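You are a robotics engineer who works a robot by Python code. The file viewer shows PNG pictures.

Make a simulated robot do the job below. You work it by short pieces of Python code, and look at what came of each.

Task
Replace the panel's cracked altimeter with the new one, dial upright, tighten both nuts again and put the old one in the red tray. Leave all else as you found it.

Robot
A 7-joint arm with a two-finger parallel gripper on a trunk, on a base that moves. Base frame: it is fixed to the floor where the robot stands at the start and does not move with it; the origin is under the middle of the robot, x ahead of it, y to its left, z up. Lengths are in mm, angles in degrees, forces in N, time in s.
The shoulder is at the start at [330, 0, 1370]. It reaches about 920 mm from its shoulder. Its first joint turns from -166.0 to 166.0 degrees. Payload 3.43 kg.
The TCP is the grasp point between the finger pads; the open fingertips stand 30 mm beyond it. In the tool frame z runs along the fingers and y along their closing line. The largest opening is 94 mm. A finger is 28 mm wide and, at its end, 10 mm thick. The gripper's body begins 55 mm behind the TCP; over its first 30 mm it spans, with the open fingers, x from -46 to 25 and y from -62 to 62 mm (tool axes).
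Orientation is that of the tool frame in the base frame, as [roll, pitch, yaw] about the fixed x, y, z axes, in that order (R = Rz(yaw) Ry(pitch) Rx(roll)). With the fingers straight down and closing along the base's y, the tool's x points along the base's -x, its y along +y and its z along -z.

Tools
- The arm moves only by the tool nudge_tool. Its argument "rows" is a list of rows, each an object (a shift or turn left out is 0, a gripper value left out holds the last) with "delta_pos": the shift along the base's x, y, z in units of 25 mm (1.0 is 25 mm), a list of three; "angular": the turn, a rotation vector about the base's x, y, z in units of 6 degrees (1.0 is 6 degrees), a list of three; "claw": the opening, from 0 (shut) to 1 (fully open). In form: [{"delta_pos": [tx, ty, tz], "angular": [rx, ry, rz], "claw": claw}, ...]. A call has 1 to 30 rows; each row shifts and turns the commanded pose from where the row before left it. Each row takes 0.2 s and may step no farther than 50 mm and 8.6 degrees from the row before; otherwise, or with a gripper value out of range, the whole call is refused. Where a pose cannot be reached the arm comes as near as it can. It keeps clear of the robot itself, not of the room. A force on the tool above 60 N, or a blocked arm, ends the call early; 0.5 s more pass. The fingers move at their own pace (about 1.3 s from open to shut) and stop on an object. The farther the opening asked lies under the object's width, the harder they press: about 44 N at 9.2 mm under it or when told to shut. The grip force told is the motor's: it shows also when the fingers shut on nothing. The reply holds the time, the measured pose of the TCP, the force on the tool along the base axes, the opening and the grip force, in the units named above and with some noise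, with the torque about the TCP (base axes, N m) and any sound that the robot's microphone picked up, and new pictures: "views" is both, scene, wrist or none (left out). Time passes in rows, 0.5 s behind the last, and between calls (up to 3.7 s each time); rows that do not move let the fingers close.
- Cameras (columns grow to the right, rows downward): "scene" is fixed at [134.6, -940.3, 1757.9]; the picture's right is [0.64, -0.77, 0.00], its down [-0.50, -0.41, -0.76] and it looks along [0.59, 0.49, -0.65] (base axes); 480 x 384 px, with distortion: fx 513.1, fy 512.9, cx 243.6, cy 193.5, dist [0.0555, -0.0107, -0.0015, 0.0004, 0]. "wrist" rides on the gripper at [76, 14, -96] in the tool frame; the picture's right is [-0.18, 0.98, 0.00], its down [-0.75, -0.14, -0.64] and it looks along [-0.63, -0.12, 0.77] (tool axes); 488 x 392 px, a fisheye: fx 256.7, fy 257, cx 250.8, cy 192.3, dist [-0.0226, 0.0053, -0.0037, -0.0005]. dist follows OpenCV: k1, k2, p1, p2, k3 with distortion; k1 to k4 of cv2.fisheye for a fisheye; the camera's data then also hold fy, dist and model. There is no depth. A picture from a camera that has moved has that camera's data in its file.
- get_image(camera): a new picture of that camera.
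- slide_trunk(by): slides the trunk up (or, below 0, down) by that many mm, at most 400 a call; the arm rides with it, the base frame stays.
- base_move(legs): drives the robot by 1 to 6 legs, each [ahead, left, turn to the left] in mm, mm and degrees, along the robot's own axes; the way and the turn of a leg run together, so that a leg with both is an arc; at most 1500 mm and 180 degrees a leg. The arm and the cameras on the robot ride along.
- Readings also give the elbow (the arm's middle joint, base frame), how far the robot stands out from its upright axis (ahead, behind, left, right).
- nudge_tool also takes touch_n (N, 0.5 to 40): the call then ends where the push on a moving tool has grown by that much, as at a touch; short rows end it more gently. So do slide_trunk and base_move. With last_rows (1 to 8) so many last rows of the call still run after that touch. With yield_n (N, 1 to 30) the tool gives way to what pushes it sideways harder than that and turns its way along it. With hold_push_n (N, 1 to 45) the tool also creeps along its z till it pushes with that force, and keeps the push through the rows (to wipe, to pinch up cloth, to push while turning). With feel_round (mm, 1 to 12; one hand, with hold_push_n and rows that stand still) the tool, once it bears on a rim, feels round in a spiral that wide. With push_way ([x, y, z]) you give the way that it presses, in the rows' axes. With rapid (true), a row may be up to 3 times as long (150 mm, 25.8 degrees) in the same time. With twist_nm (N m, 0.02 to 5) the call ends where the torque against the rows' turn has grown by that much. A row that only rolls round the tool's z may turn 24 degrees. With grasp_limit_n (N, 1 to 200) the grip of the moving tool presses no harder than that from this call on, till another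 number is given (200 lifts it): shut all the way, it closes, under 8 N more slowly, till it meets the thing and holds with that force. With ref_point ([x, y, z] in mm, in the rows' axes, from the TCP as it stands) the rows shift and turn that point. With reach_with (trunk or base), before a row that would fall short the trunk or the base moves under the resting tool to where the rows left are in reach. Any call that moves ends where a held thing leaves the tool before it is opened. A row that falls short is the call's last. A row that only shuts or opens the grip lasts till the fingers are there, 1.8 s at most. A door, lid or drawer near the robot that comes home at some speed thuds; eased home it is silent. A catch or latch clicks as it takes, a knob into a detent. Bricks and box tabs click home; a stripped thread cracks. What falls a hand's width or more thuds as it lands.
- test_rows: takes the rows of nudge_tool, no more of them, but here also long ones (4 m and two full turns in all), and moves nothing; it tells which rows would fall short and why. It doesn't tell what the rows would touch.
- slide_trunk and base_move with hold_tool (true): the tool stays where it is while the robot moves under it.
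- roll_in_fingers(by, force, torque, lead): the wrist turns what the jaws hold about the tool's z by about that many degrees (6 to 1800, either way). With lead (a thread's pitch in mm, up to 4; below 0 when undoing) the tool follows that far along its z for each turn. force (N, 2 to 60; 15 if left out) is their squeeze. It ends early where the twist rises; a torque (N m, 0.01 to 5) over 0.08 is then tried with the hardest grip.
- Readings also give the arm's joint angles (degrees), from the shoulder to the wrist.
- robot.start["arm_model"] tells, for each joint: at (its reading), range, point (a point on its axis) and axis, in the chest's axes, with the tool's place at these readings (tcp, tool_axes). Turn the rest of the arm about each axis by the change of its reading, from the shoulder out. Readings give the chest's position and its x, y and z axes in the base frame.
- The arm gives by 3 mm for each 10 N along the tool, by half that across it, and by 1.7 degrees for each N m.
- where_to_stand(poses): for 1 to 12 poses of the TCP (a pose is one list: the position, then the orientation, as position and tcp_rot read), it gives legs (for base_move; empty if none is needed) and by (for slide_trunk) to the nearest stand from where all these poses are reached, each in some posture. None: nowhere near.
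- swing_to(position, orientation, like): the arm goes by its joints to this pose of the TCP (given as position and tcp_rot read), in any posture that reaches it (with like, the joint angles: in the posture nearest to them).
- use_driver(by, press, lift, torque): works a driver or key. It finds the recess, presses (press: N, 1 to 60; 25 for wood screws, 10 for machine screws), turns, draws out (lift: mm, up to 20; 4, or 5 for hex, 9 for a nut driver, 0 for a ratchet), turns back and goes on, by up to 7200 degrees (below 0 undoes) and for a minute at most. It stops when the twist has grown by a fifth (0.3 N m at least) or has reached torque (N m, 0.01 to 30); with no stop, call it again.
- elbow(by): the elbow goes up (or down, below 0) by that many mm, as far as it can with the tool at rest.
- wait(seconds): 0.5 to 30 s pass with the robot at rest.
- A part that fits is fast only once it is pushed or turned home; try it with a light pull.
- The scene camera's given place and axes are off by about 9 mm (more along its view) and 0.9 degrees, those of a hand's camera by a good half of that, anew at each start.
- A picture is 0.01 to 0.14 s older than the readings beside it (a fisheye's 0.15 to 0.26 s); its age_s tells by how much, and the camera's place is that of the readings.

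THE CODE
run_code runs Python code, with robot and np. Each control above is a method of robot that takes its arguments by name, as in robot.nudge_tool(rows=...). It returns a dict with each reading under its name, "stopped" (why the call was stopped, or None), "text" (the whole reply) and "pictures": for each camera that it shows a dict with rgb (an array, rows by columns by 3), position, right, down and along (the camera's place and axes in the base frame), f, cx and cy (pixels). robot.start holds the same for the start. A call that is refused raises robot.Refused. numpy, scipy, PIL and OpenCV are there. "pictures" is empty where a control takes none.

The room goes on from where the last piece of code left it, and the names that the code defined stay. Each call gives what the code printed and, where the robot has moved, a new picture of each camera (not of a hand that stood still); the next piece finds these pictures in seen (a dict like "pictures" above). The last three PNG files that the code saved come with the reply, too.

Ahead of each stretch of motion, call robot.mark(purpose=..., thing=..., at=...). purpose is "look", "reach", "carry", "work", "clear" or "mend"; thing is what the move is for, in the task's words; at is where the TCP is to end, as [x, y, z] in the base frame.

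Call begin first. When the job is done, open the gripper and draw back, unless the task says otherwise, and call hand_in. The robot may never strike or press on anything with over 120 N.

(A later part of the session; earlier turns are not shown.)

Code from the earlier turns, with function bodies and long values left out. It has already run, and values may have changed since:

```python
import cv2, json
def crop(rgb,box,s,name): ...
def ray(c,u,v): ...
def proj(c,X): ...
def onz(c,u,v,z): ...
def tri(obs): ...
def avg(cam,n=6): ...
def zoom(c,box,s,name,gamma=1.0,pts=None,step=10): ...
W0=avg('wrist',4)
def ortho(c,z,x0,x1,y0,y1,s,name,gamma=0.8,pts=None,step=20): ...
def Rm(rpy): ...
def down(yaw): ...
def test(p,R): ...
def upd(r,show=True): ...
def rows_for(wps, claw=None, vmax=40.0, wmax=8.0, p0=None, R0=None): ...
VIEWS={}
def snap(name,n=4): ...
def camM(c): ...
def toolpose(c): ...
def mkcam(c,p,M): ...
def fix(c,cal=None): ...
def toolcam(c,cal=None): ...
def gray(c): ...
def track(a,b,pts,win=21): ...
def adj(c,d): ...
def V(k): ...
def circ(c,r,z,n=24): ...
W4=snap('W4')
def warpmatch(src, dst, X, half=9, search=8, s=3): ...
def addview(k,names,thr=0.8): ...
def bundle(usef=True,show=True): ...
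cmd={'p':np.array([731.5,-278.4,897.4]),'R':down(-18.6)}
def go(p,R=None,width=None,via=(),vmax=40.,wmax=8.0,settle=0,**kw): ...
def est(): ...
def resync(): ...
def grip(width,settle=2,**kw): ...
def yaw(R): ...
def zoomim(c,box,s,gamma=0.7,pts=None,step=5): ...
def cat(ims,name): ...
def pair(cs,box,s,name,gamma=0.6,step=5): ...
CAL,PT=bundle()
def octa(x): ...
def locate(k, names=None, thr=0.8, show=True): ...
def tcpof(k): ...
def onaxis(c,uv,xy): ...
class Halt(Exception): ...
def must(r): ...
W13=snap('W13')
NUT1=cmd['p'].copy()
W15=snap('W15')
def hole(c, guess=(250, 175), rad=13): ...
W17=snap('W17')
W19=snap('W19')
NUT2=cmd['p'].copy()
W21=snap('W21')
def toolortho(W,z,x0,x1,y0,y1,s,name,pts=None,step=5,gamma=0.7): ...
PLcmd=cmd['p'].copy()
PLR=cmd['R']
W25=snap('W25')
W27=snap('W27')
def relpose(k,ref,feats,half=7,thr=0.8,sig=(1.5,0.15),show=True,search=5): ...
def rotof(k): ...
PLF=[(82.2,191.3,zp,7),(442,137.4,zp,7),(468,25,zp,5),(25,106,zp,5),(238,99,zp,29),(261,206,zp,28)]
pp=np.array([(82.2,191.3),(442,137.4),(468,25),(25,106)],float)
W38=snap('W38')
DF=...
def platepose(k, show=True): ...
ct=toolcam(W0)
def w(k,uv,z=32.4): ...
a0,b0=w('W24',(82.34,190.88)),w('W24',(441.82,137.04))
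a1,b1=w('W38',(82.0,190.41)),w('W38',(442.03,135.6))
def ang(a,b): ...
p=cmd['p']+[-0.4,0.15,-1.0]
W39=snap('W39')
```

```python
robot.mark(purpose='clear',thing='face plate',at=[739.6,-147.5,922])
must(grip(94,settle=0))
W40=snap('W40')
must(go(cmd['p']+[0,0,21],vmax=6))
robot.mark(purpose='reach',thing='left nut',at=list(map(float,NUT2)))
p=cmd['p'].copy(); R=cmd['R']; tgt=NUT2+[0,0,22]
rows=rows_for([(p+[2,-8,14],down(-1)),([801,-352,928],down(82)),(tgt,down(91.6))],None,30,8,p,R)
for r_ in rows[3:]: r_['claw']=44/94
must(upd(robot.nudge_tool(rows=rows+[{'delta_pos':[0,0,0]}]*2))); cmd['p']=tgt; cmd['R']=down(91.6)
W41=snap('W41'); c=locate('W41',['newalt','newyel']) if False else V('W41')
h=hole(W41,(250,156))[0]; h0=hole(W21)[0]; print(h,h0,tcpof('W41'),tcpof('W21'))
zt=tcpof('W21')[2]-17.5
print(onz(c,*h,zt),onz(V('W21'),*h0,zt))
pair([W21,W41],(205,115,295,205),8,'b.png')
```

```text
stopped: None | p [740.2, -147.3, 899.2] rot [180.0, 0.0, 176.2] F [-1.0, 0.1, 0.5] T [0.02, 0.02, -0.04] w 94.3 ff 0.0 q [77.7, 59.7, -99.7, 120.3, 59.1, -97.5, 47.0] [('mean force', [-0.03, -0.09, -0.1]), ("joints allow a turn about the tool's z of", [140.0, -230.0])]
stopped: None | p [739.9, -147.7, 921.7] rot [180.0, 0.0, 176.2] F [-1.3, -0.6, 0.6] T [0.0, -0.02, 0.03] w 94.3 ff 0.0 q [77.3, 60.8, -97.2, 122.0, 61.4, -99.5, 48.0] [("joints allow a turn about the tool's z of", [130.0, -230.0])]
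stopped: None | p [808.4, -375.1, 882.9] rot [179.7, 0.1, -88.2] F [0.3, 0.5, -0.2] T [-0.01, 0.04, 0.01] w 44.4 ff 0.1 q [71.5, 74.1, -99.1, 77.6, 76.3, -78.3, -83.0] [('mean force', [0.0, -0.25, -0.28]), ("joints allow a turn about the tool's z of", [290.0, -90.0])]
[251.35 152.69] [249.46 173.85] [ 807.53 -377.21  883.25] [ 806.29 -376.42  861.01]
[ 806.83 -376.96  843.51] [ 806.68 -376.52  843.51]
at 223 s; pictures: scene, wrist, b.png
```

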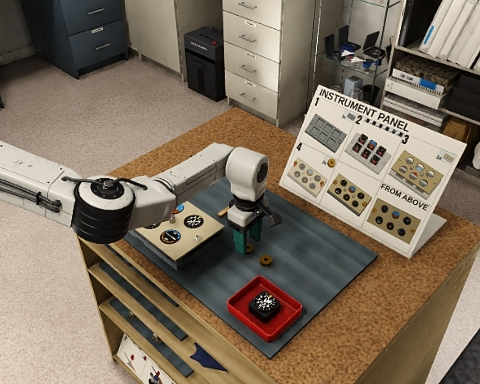

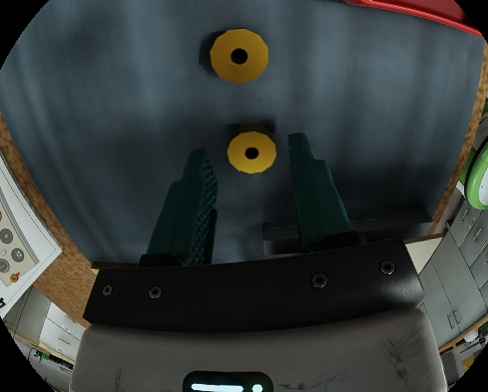

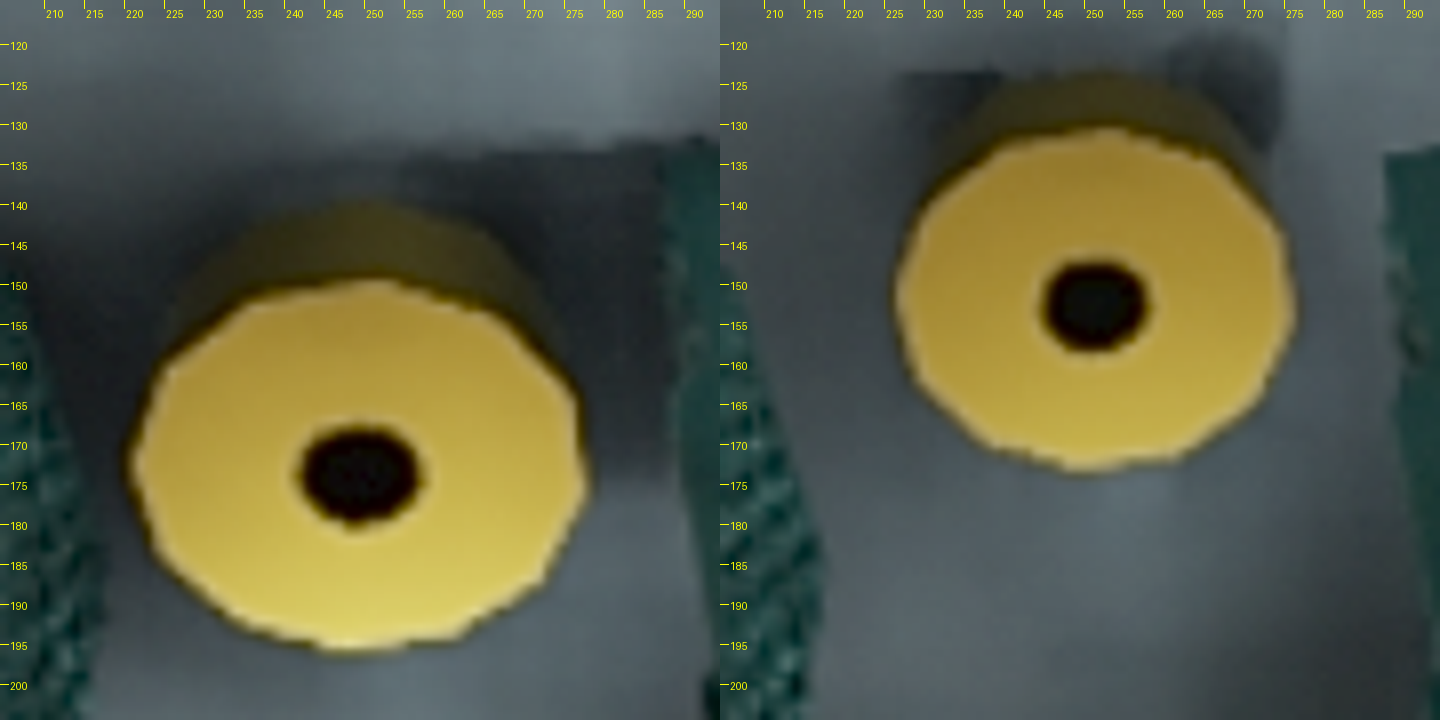

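```python
must(go(cmd['p']+[-0.8,0.3,-22.2],vmax=9))
must(grip(0,settle=3,grasp_limit_n=40))
W42=snap('W42'); print(hole(W42),hole(W19),tcpof('W42'))
```

```text
stopped: None | p [807.8, -375.4, 859.3] rot [179.7, 0.0, -88.3] F [-0.4, 0.2, 0.5] T [0.0, -0.01, 0.0] w 44.4 ff 0.1 q [70.9, 72.0, -100.0, 75.5, 74.8, -76.6, -83.7] [("joints allow a turn about the tool's z of", [270.0, -90.0])]
stopped: None | p [807.3, -374.9, 860.3] rot [179.7, 0.0, -88.3] F [-0.4, -0.6, 1.0] T [0.03, 0.02, 0.02] w 28.2 ff 44.1 q [70.8, 72.1, -99.9, 75.4, 74.8, -76.7, -83.7] [('mean force', [-0.5, 0.3, 0.98]), ("joints allow a turn about the tool's z of", [270.0, -90.0])]
(array([249.73, 173.73]), np.float64(150.1875)) (array([249.82, 174.42]), np.float64(148.625)) [ 806.05 -376.12  859.83]
at 226 s; pictures: scene, wrist
```

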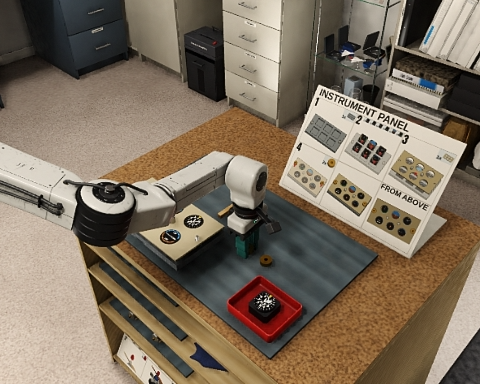

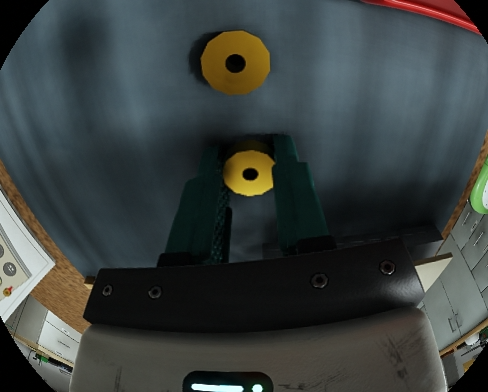

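```python
SL=np.array([748.2,-16.6])
robot.mark(purpose='carry',thing='left nut',at=[748.2,-16.6,905])
must(go([748.7,-16.4,919],down(221.6),via=[(cmd['p']+[0,5,35],down(97)),([797,-320,938],down(116)),([750,-30,938],down(216))],vmax=30,settle=3))
W43=snap('W43'); print(hole(W43))
LF=[(347,162,869.1,9),(360,150,869.1,6),(330,170,869.1,6),(388,217,869.1,9),(337,47,866.9,5),(402,70,839.4,6),(416,247,869.1,8)]
relpose('W43','W18',LF,thr=0.75)
relpose('W19','W18',LF,thr=0.75)
pair([W19,W43],(205,115,295,205),8,'b.png')
```

```text
stopped: None | p [750.5, -15.7, 917.4] rot [180.0, 0.1, 41.7] F [0.0, 0.9, -0.5] T [0.0, 0.01, 0.0] w 28.2 ff 43.2 q [57.5, 80.9, -111.1, 125.6, 70.0, -78.7, -149.9] [('mean force', [0.3, -0.01, -0.42]), ("joints allow a turn about the tool's z of", [340.0, -20.0])]
(array([245.81, 180.49]), np.float64(273.25))
W43 7 of 7 [-2.1   0.74  0.44  0.23  0.49 -0.05] res [0.15 0.19 0.04 0.21 0.76 0.89 0.36] 
  tcp [749.23 -15.57 918.86] [-179.43    0.19   41.62] ref [747.83 -16.67 909.87] [179.74   0.48  51.86]
W19 7 of 7 [-1.83  1.06 -0.96  0.1   0.14  0.16] res [0.08 0.2  0.24 0.05 0.16 0.75 0.15] 
  tcp [748.02 -17.21 920.57] [179.95   0.4   51.92] ref [747.83 -16.67 909.87] [179.74   0.48  51.86]
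at 230 s; pictures: scene, wrist, b.png
```

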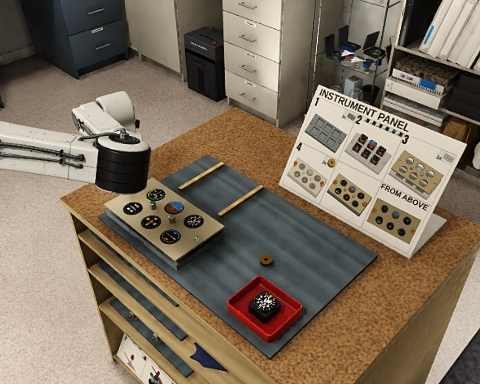

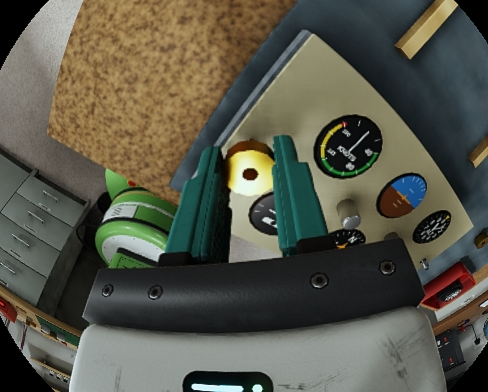

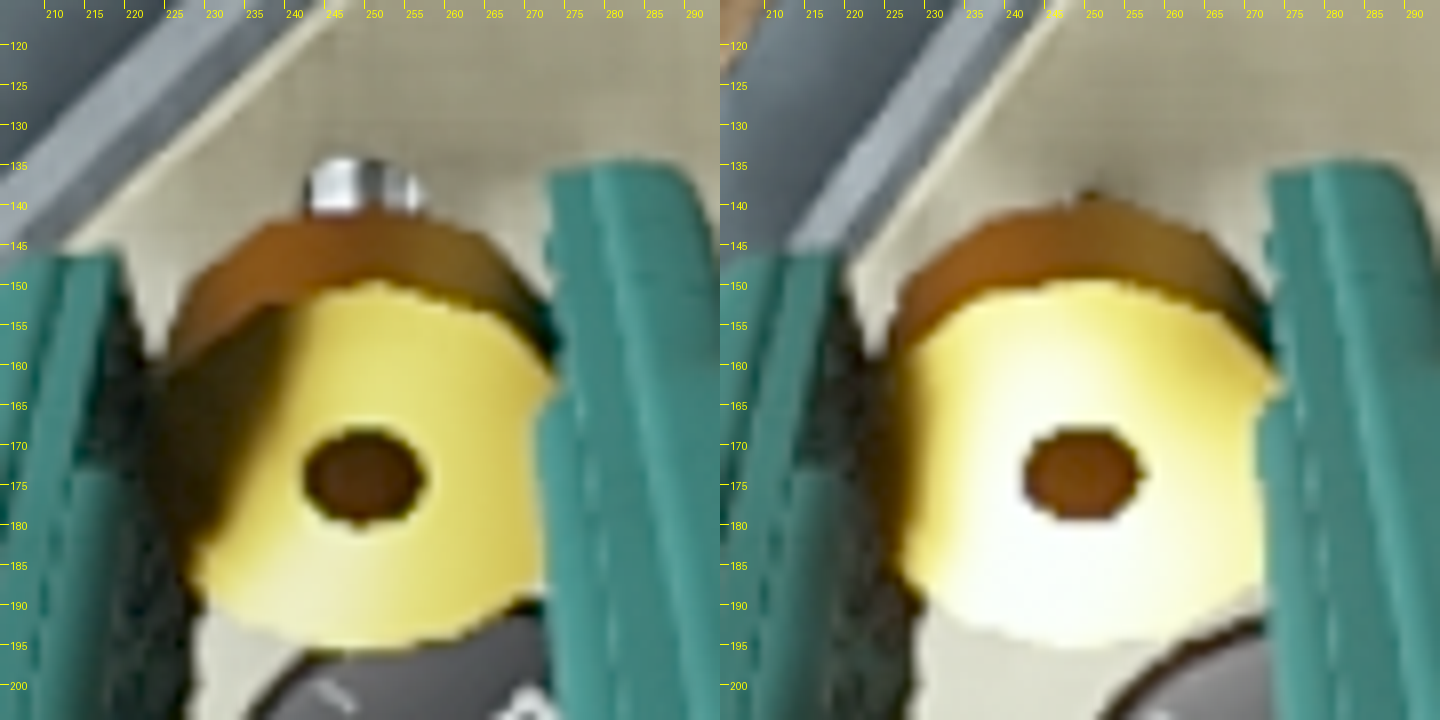

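```python
def nutbot(k,uv,zt): 
    t=onz(ct,*uv,zt)+[0,0,16.5]; return tcpof(k)+rotof(k).apply(t)
a=nutbot('W18',(249.8,174.3),17.5); b=nutbot('W43',(249.7,173.7),17.5); print(a,b,a-b)
d=a-b; d[2]=-2.0
assert np.linalg.norm(d[:2])<3.5
p=cmd['p']+d
r=go(p+[0,0,-16],via=[(p,None)],vmax=1.4,touch_n=4)
W44=snap('W44'); relpose('W44','W18',LF,thr=0.75); print(nutbot('W44',(249.7,173.7),17.5))
pair([W43,W44],(205,115,295,205),8,'b.png')
```

```text
[747.36 -17.05 875.88] [748.83 -15.13 884.87] [-1.46 -1.92 -8.99]
stopped: stopped in row 13: the force on the tool changed by as much as was asked; the commanded pose now lies on the row's line, as far along as the tool got | p [748.3, -17.9, 904.0] rot [180.0, 0.1, 41.6] F [0.3, 1.0, -2.2] T [0.01, 0.03, -0.04] w 28.2 ff 44.3 q [57.7, 79.8, -112.7, 124.7, 68.3, -77.9, -150.2] [("joints allow a turn about the tool's z of", [340.0, -30.0]), ('stopped in row 13', "the force on the tool changed by as much as was asked; the commanded pose now lies on the row's line, as far along as the tool got")]
resync [749.11 -18.44 904.52] [-179.99    0.06   41.6 ]
W44 7 of 7 [-1.43  1.26  0.08  0.24  0.33 -0.01] res [0.11 0.28 0.01 0.21 0.83 0.74 0.27] 
  tcp [747.93 -17.3  905.34] [-179.57    0.11   41.59] ref [747.83 -16.67 909.87] [179.74   0.48  51.86]
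[747.61 -16.89 871.35]
at 233 s; pictures: scene, wrist, b.png
```

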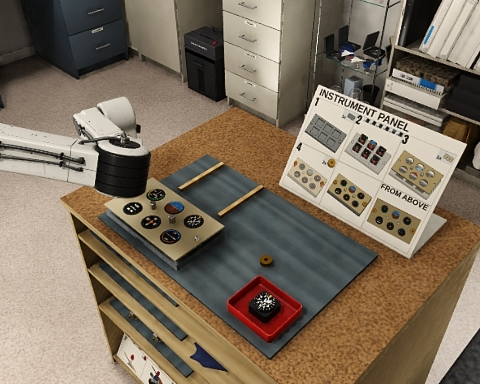

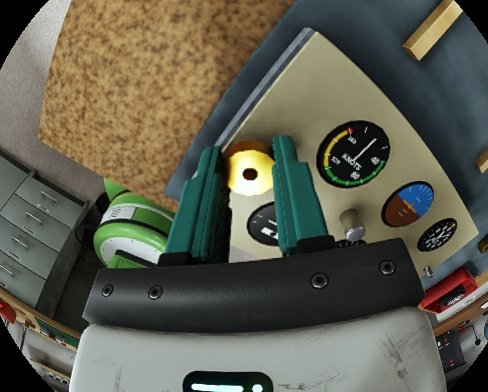

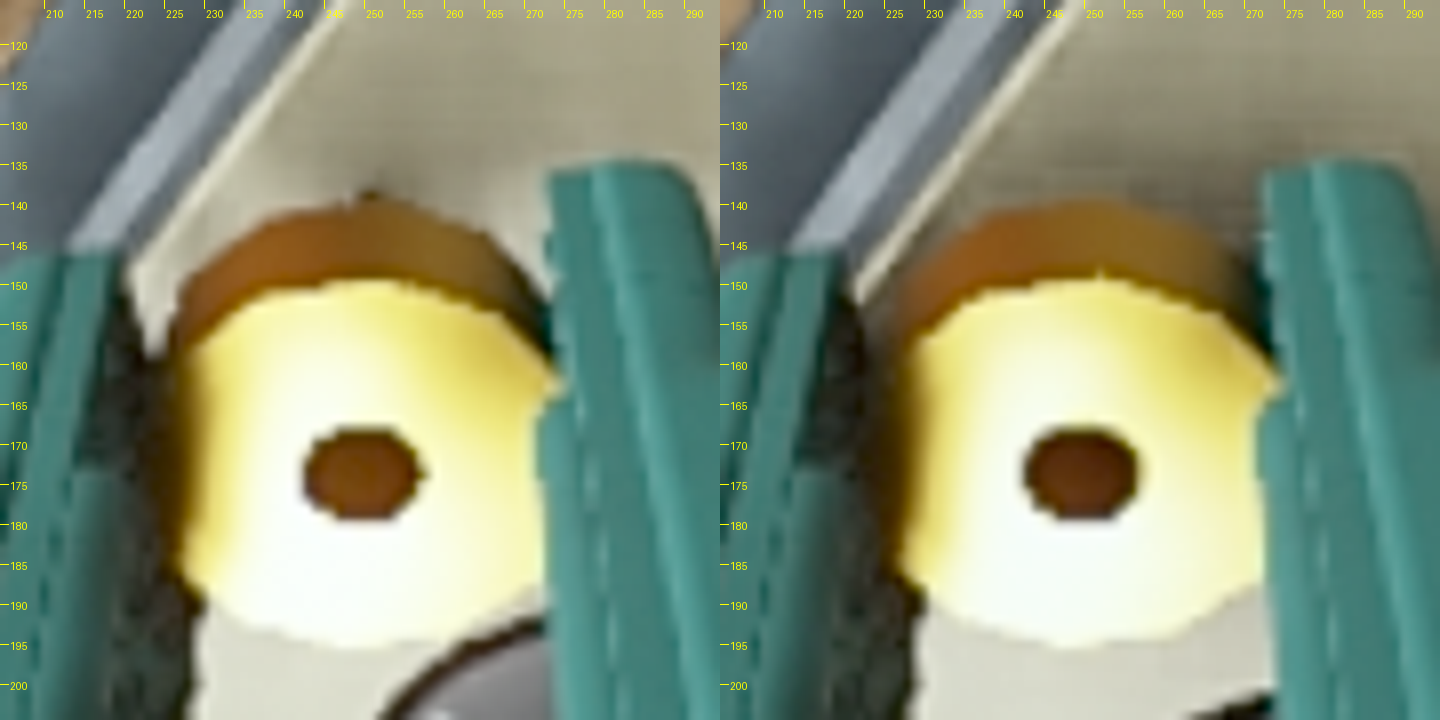

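```python
robot.mark(purpose='work',thing='left nut',at=[748.2,-16.8,901])
r=robot.roll_in_fingers(by=1800,force=30,lead=1,torque=0.4); upd(r,False); print(r['text'])
resync()
W45=snap('W45'); c=locate('W45',['cFL','compass','turn','horizon','railLn','railRn'])
pair([W17,W45],(205,125,295,205),8,'b.png')
```

```text
clock: 295.4
position: [749.2, -16.3, 901.3]
tcp_rot: [180.0, -0.4, -102.6]
ft_force: [0.4, 0.4, 0.0]
mean force: [-0.58, 0.16, 0.34]
ft_torque: [0.01, -0.01, 0.05]
gripper_width: 44.5
finger_force: 0.0
joint angles: [60.7, 66.8, -105.4, 123.7, 62.4, -91.2, -11.4]
elbow: [527.5, -274.9, 1121.3]
trunk travel left (down, up): [-468.0, 142.0]
robot x, y, heading: [3.9, -0.0, -0.1]
stands out: [802.0, 450.0, 290.0, 351.0]
chest position: [330.9, -0.3, 1273.4]
chest axes: [[1.0, 0.0, -0.0002], [0.0, 1.0, 0.0], [0.0002, 0.0, 1.0]]
fingers rolled: 1456.0
strokes: 10
stopped: the twist at the wrist rose to the torque asked for
resync [749.03 -17.15 901.15] [ 179.96   -0.38 -102.59]
W45 3 pts [ 0.04  1.77 -0.37  0.07  0.07 -0.1 ] res 0.5347579022431717 tcp [748.91 -16.16 900.67]
at 295 s; pictures: scene, wrist, b.png
```

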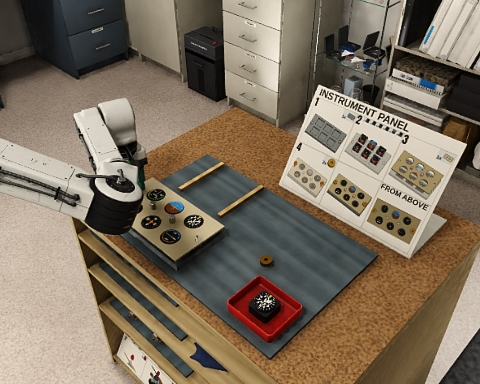

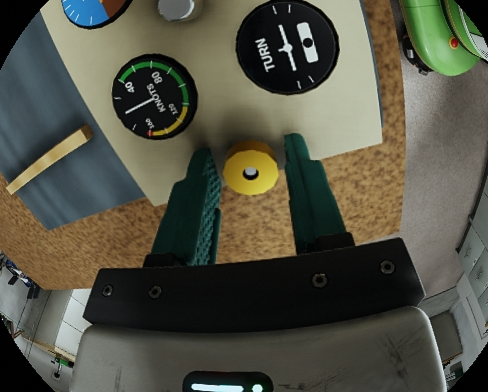

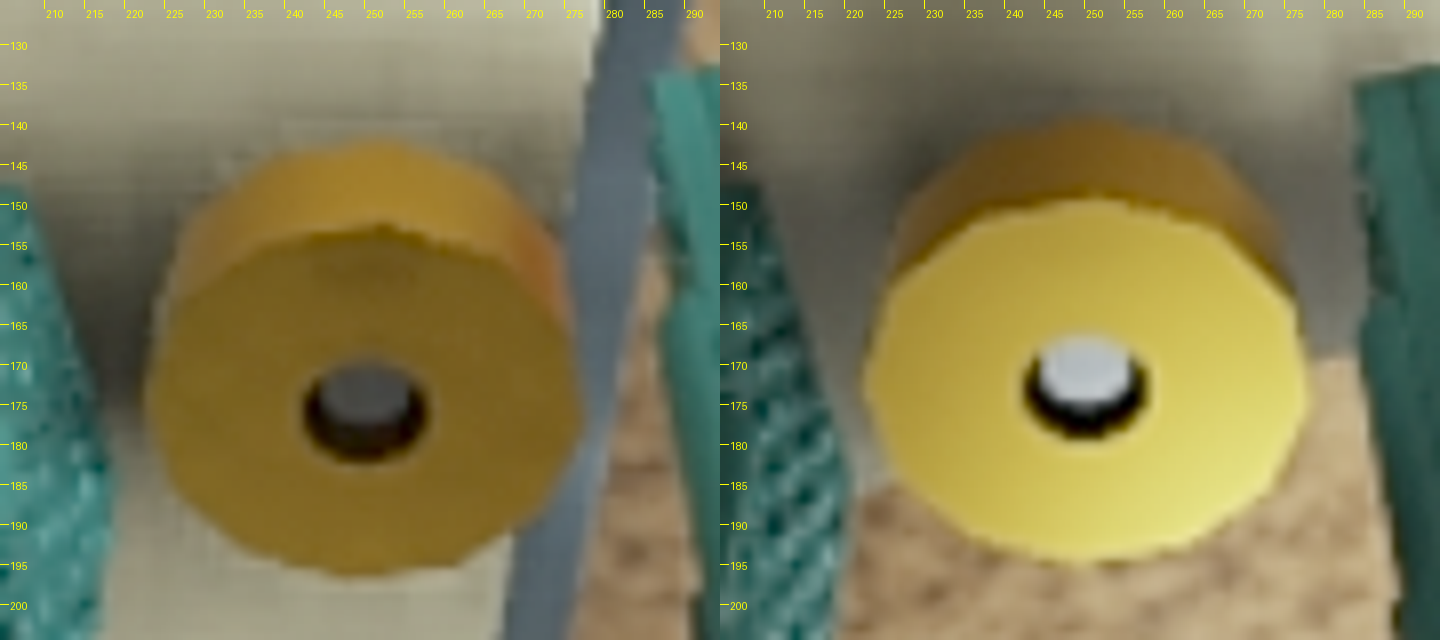

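```python
def flats(k,uv,z):
    c=V(k); C=onz(c,*uv,z); A=np.radians(np.arange(0,360,2.)); Rr=np.arange(12,17.5,0.05)
    X=np.stack([C[0]+np.outer(np.cos(A),Rr),C[1]+np.outer(np.sin(A),Rr),np.full((len(A),len(Rr)),z)],-1)
    u=proj(c,X.reshape(-1,3)).reshape(len(A),len(Rr),2).astype(np.float32)
    a=cv2.remap(c['rgb'].astype(np.float32),u[...,0],u[...,1],cv2.INTER_CUBIC); y=(a[...,0]+a[...,1])/2-a[...,2]
    g=-np.gradient(cv2.GaussianBlur(y,(15,1),4),axis=1); r=Rr[np.argmax(g,1)]
    f=np.sum((r-r.mean())*np.exp(12j*A))/len(A)*2
    return (np.degrees(np.angle(f))/12+15)%30, abs(f), r.mean()
fl=flats('W15',hole(W15)[0],tcpof('W15')[2]-16.5); print(fl, flats('W21',hole(W21)[0],tcpof('W21')[2]-17.5))
y1=90+((fl[0]+15)%30-15); print(y1)
robot.mark(purpose='clear',thing='left nut',at=[749,-17,925])
p=cmd['p'].copy()
must(go(p+[0,0,20],vmax=14))
robot.mark(purpose='reach',thing='right nut',at=list(map(float,NUT1)))
must(go(NUT1+[0,0,22],down(y1),via=[(p+[2,-14,36],None),([802,-412,932],down(y1))],vmax=36,settle=2))
W46=snap('W46'); c=V('W46')
h=hole(W46,(250,154))[0]; h0=hole(W15)[0]; print(h,h0,tcpof('W46'),tcpof('W15'))
zt=843.4
print(onz(c,*h,zt),onz(V('W15'),*h0,zt))
```

```text
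(np.float64(24.765043707259608), np.float64(0.19207482820329994), np.float64(15.097500000000046)) (np.float64(1.7253718532980518), np.float64(0.18832852767693836), np.float64(15.111944444444488))
84.76504370725961
stopped: None | p [748.6, -16.4, 922.0] rot [-179.9, -0.4, -102.6] F [-0.7, -0.5, -0.7] T [0.0, 0.01, -0.01] w 44.5 ff 0.0 q [60.6, 68.2, -103.0, 125.5, 64.8, -93.0, -10.6] [("joints allow a turn about the tool's z of", [190.0, -170.0])]
stopped: None | p [805.6, -435.1, 881.4] rot [179.9, 0.0, -95.4] F [0.7, 0.0, 0.2] T [0.01, 0.03, 0.0] w 44.5 ff 0.0 q [69.3, 74.1, -96.9, 64.6, 78.3, -77.2, -87.0] [('mean force', [0.31, -0.63, -0.42]), ("joints allow a turn about the tool's z of", [270.0, -80.0])]
[250.96 153.32] [249.4  175.12] [ 804.07 -435.29  879.5 ] [ 803.92 -435.66  857.77]
[ 803.3  -436.78  843.4 ] [ 804.16 -437.09  843.4 ]
at 300 s; pictures: scene, wrist
```

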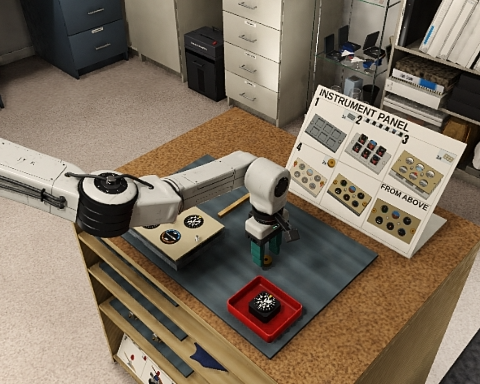

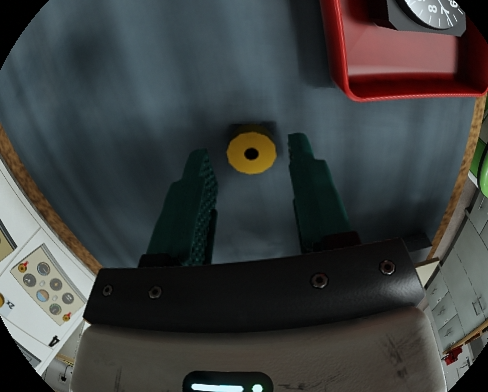

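```python
must(go(cmd['p']+[-0.6,0.1,-21.7],vmax=9))
must(grip(0,settle=3,grasp_limit_n=40))
W47=snap('W47'); print(hole(W47),hole(W13),tcpof('W47'))
pair([W42,W47],(205,125,295,205),8,'b.png')
```

```text
stopped: None | p [804.9, -434.7, 859.7] rot [179.9, 0.0, -95.4] F [0.2, -0.1, 0.1] T [-0.02, 0.02, 0.0] w 44.5 ff 0.0 q [68.3, 72.3, -97.2, 62.0, 77.3, -75.6, -88.1] [("joints allow a turn about the tool's z of", [270.0, -80.0])]
stopped: None | p [804.7, -434.4, 859.3] rot [179.9, -0.1, -95.4] F [-0.3, 1.0, 0.0] T [-0.01, 0.04, 0.03] w 28.4 ff 43.8 q [68.3, 72.2, -97.3, 62.0, 77.2, -75.6, -88.0] [('mean force', [0.05, -0.02, -0.05]), ("joints allow a turn about the tool's z of", [270.0, -80.0])]
(array([249.91, 175.66]), np.float64(151.625)) (array([249.96, 175.31]), np.float64(144.5)) [ 803.83 -435.03  859.5 ]
at 302 s; pictures: scene, wrist, b.png
```

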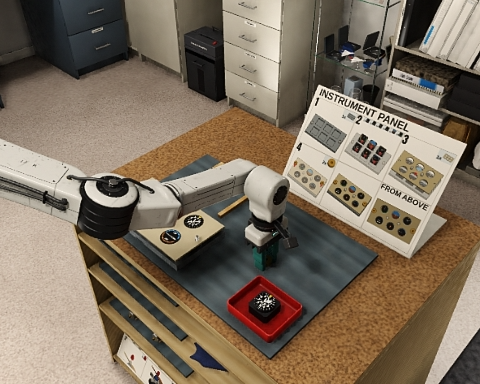

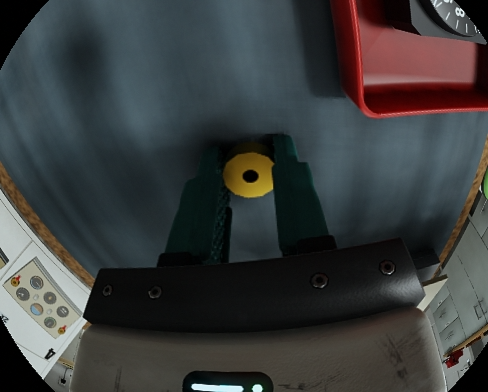

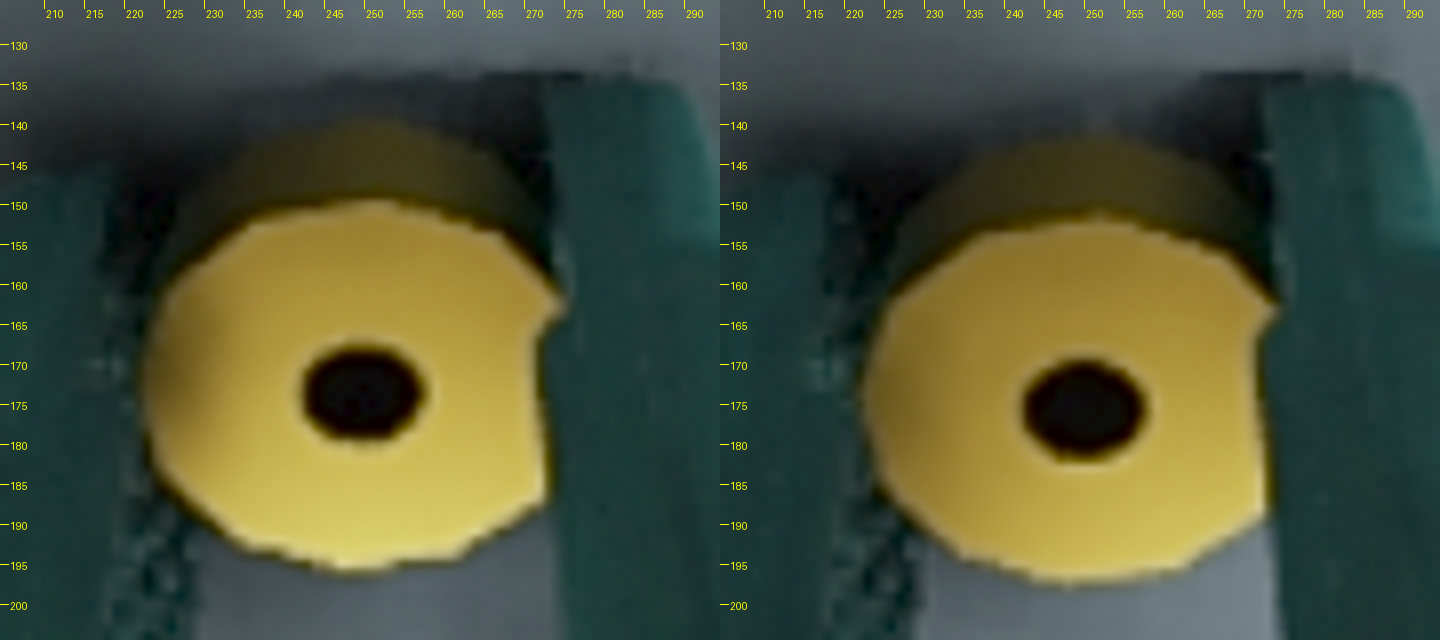

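```python
robot.mark(purpose='carry',thing='right nut',at=[730.6,-279.3,904])
must(go([730.6,-279.0,919],down(161.4),via=[(cmd['p']+[-2,4,35],down(95)),([745,-308,932],down(150)),([731.5,-281,929],down(160))],vmax=28,settle=3))
W48=snap('W48')
RF=[(206.6,20.6,866.9,5),(79,183.3,869.1,9),(104.5,26.4,839.4,6),(135,240,869.1,8),(46,209,869.1,9),(130,150,869.1,4)]
relpose('W48','W8',RF[:5],thr=0.75)
relpose('W13','W8',RF[:5],thr=0.75)
relpose('W7','W8',RF[:5],thr=0.75)
print(nutbot('W7',(250.2,175.5),16.7),nutbot('W13',(249.96,175.3),16.7),nutbot('W48',(249.9,175.66),16.7))
pair([W13,W48],(205,115,295,205),8,'b.png')
```

```text
stopped: None | p [731.5, -278.2, 919.2] rot [-179.9, -0.1, -18.5] F [0.4, -0.5, -0.4] T [-0.03, -0.02, -0.04] w 28.4 ff 43.6 q [83.9, 79.9, -106.7, 111.9, 74.2, -78.5, -130.5] [('mean force', [-0.27, -0.28, -0.74]), ("joints allow a turn about the tool's z of", [320.0, -40.0])]
W48 5 of 5 [0.15 0.14 0.38 0.02 0.17 0.17] res [0.27 0.17 0.29 0.11 0.13] 
  tcp [ 730.92 -280.05  918.57] [-179.86    0.11  -18.33] ref [ 730.56 -279.8   906.54] [-179.69   -0.39  -18.5 ]
W13 5 of 5 [-0.81  0.96 -0.17 -0.05  0.06  0.02] res [0.12 0.16 0.07 0.3  0.09] 
  tcp [ 730.75 -279.05  920.27] [-179.88   -0.14  -28.34] ref [ 730.56 -279.8   906.54] [-179.69   -0.39  -18.5 ]
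W7 5 of 5 [-0.74  1.05  0.46  0.06  0.14  0.04] res [0.07 0.05 0.14 0.06 0.05] 
  tcp [ 731.34 -279.75  900.37] [-179.89   -0.39  -18.5 ] ref [ 730.56 -279.8   906.54] [-179.69   -0.39  -18.5 ]
[ 731.08 -279.48  867.17] [ 730.6  -278.65  887.07] [ 730.38 -279.48  885.38]
at 305 s; pictures: scene, wrist, b.png
```

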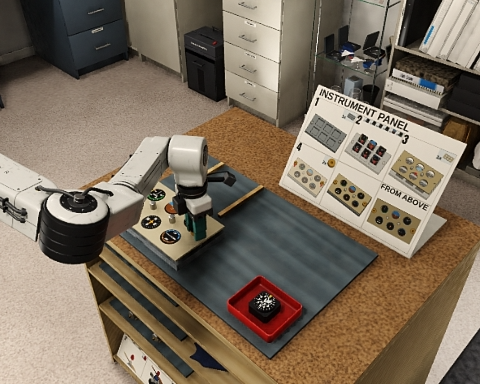

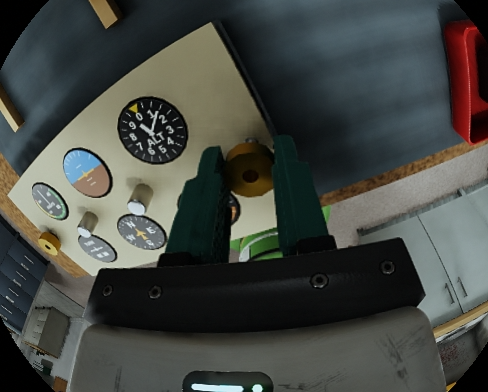

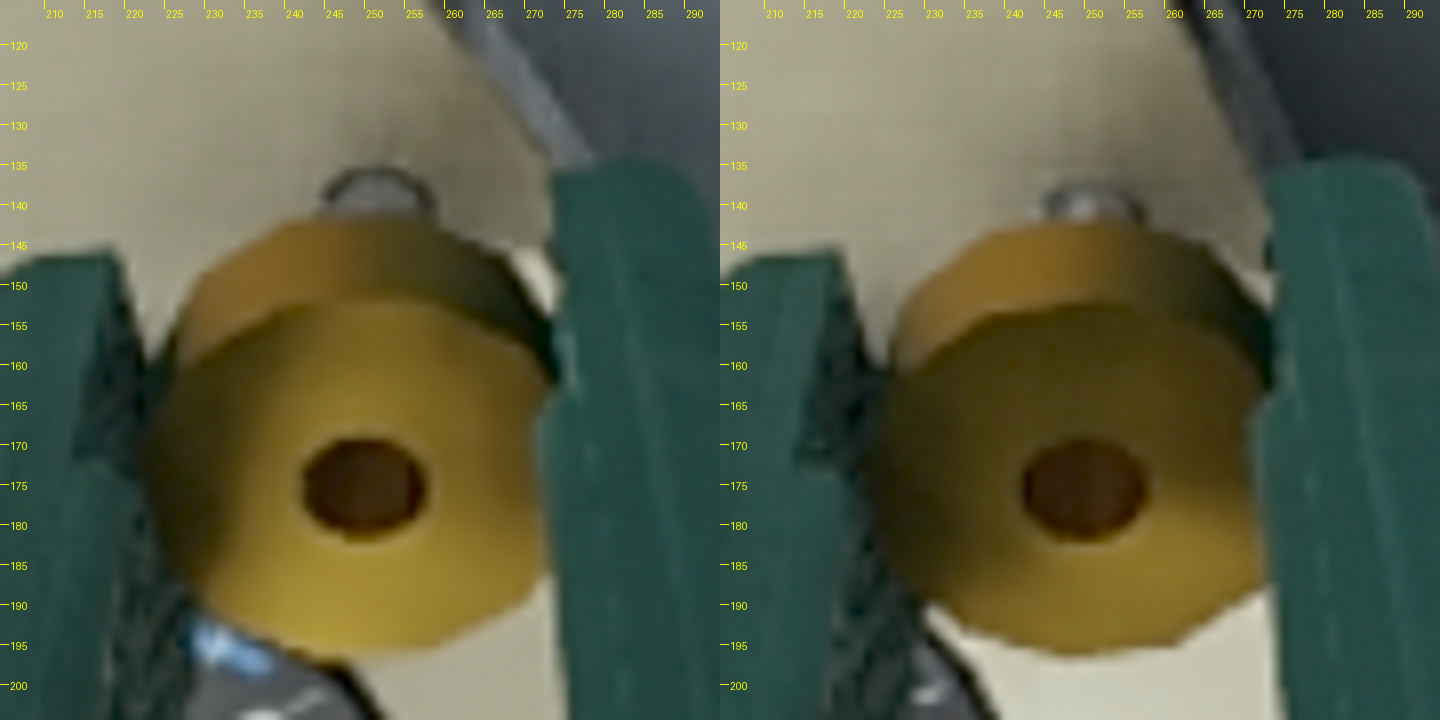

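```python
p=cmd['p']+[0.4,0.15,-2]
r=go(p+[0,0,-16],via=[(p,None)],vmax=1.4,touch_n=4)
W49=snap('W49'); relpose('W49','W8',RF[:5],thr=0.75); print(nutbot('W49',(249.9,175.66),16.7))
```

```text
stopped: stopped in row 13: the force on the tool changed by as much as was asked; the commanded pose now lies on the row's line, as far along as the tool got | p [730.8, -279.1, 904.2] rot [-179.9, -0.1, -18.6] F [-0.2, 0.4, -2.2] T [0.02, -0.02, 0.0] w 28.4 ff 43.4 q [83.7, 78.6, -107.9, 110.7, 72.7, -77.7, -130.7] [("joints allow a turn about the tool's z of", [320.0, -40.0]), ('stopped in row 13', "the force on the tool changed by as much as was asked; the commanded pose now lies on the row's line, as far along as the tool got")]
resync [ 730.87 -279.21  904.11] [-179.92   -0.08  -18.63]
W49 5 of 5 [ 0.56 -0.31 -0.35  0.03  0.19  0.25] res [0.25 0.16 0.28 0.11 0.04] 
  tcp [ 731.01 -279.89  903.92] [-179.97    0.12  -18.41] ref [ 730.56 -279.8   906.54] [-179.69   -0.39  -18.5 ]
[ 730.44 -279.39  870.73]
at 308 s; pictures: scene, wrist
```

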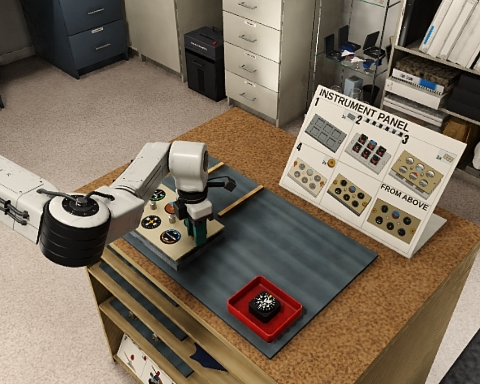

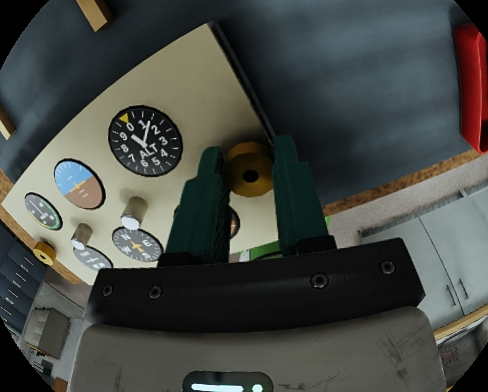

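```python
robot.mark(purpose='work',thing='right nut',at=[730.6,-279.3,900])
r=robot.roll_in_fingers(by=1800,force=30,lead=1,torque=0.4); upd(r,False); print(r['text'])
resync()
W50=snap('W50'); c=locate('W50',['cFR','cNR','compass','turn','horizon','railLn','railRn'])
pair([W4,W50],(205,125,295,205),8,'b.png')
```

```text
clock: 343.8
position: [731.6, -278.9, 900.1]
tcp_rot: [-179.6, -1.1, 13.4]
ft_force: [-0.1, 2.7, 4.1]
ft_torque: [0.09, 0.04, 0.05]
gripper_width: 28.7
finger_force: 28.9
joint angles: [78.0, 37.1, -68.4, 107.0, 39.4, -115.4, 172.1]
elbow: [413.9, -221.8, 984.6]
trunk travel left (down, up): [-469.0, 141.0]
robot x, y, heading: [3.9, -0.0, -0.1]
stands out: [833.0, 450.0, 290.0, 333.0]
chest position: [330.0, 0.3, 1274.1]
chest axes: [[1.0, 0.0002, -0.0001], [-0.0002, 1.0, -0.0001], [0.0001, 0.0001, 1.0]]
fingers rolled: 519.0
strokes: 9
stopped: the arm has no room for the strokes
resync [ 731.03 -279.79  900.2 ] [-179.59   -1.05   13.42]
W50 5 pts [0.19 0.87 0.13 0.04 0.03 0.28] res 0.512935045754773 tcp [ 730.61 -280.14  900.47]
at 344 s; pictures: scene, wrist, b.png
```

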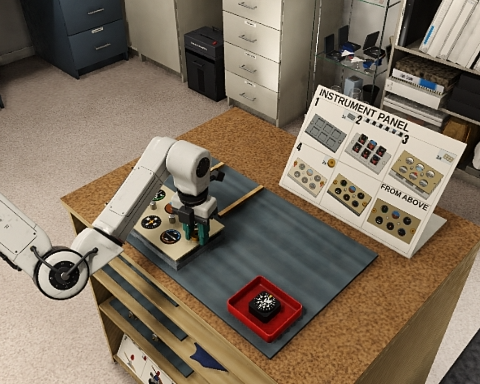

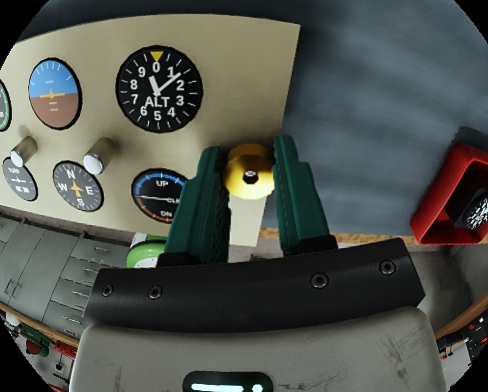

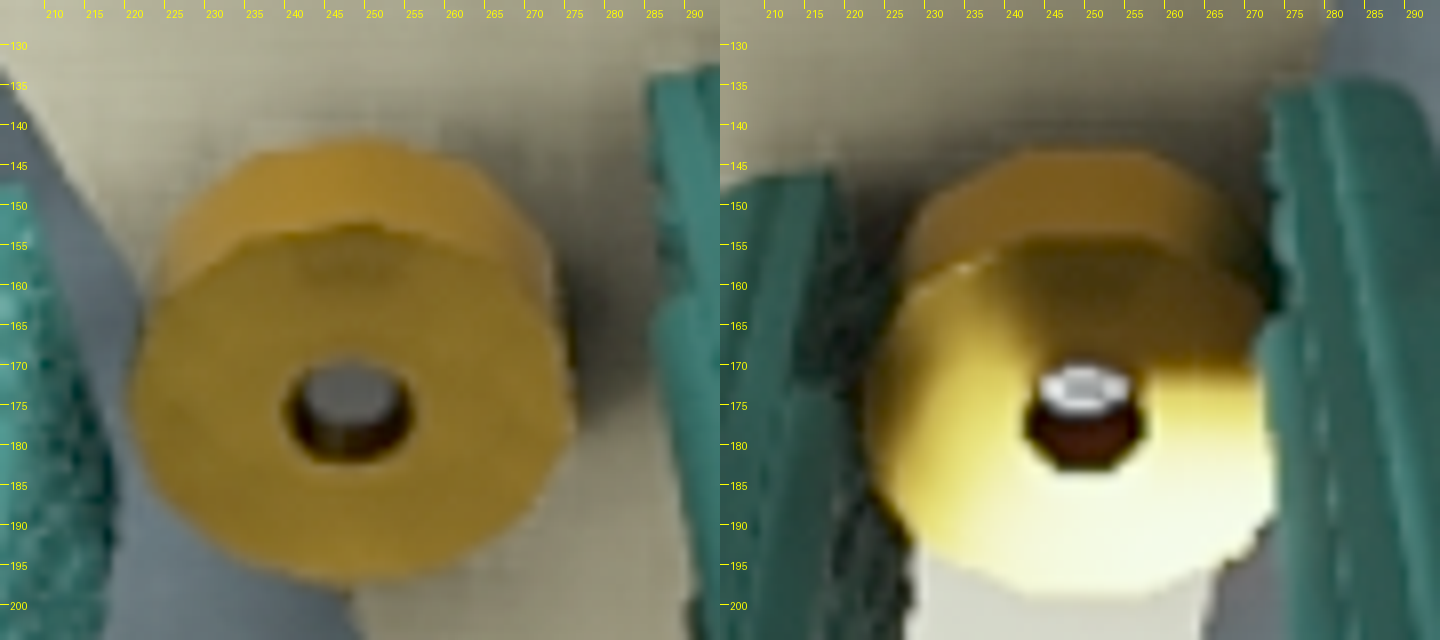

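```python
print(flats('W50',(250,177),885.6), yaw(cmd['R']))
def turnrows(deg,dz=0,step=18):
    # yaw by deg about the vertical; eased ends; dz goes into the first row
    s=np.sign(deg); mid=abs(deg)-16; n=int(np.ceil(mid/step))
    a=[8]+[mid/n]*n+[8]
    rows=[{'angular':[0,0,float(s*x/6)]} for x in a]
    if dz: rows[0]['delta_pos']=[0,0,dz/25]
    return rows
robot.mark(purpose='mend',thing='right nut',at=[730.8,-279.3,902.5])
must(grip(40,settle=0))
y0=yaw(cmd['R'])
rows=rows_for([([730.9,-279.3,902.3],down(y0+4))],None,40,8,cmd['p'],cmd['R'])+turnrows(256)+[{'delta_pos':[0,0,0]}]*2
print(robot.test_rows(rows=rows)['text'])
r=upd(robot.nudge_tool(rows=rows)); print(r['elbow']); resync()
W51=snap('W51'); c=locate('W51',['cFR','cNR','compass','turn','horizon','railLn','railRn'])
h=hole(W51)[0]; print(h,onaxis(c,h,PT['nutR']),flats('W51',h,885.6),yaw(cmd['R']))
pair([W17,W51],(205,125,295,205),8,'b.png')
```

```text
(np.float64(2.7334977800828373), np.float64(0.11434187349520102), np.float64(14.884166666666708)) -166.5687684682155
stopped: None | p [731.8, -279.0, 899.8] rot [-179.5, -1.1, 13.4] F [-0.1, 0.1, 0.3] T [0.0, 0.03, 0.03] w 39.6 ff 0.0 q [77.9, 37.0, -68.3, 106.9, 39.3, -115.5, 172.1] [('mean force', [0.01, 0.29, 0.31]), ("joints allow a turn about the tool's z of", [0.0, -360.0])]
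every row is in reach
stopped: None | p [730.9, -278.7, 903.5] rot [-179.9, 0.1, -86.8] F [-0.2, -0.1, 0.2] T [0.0, -0.02, 0.04] w 39.6 ff 0.2 q [83.2, 80.4, -109.2, 110.6, 74.0, -75.7, -62.2] [('mean force', [0.16, -0.15, -0.11]), ("joints allow a turn about the tool's z of", [250.0, -110.0])]
[408.8, -359.0, 1201.0]
resync [ 730.87 -279.36  902.9 ] [-179.95    0.12  -86.82]
W51 3 pts [-0.18 -0.31  0.11 -0.02  0.11 -0.12] res 0.3064806331586852 tcp [ 730.67 -280.38  902.35]
[248.9  175.96] (np.float64(885.46), array([1.62, 0.01])) (np.float64(3.422922037462877), np.float64(0.21602459035112453), np.float64(14.897500000000042)) 93.17825431824474
at 349 s; pictures: scene, wrist, b.png
```

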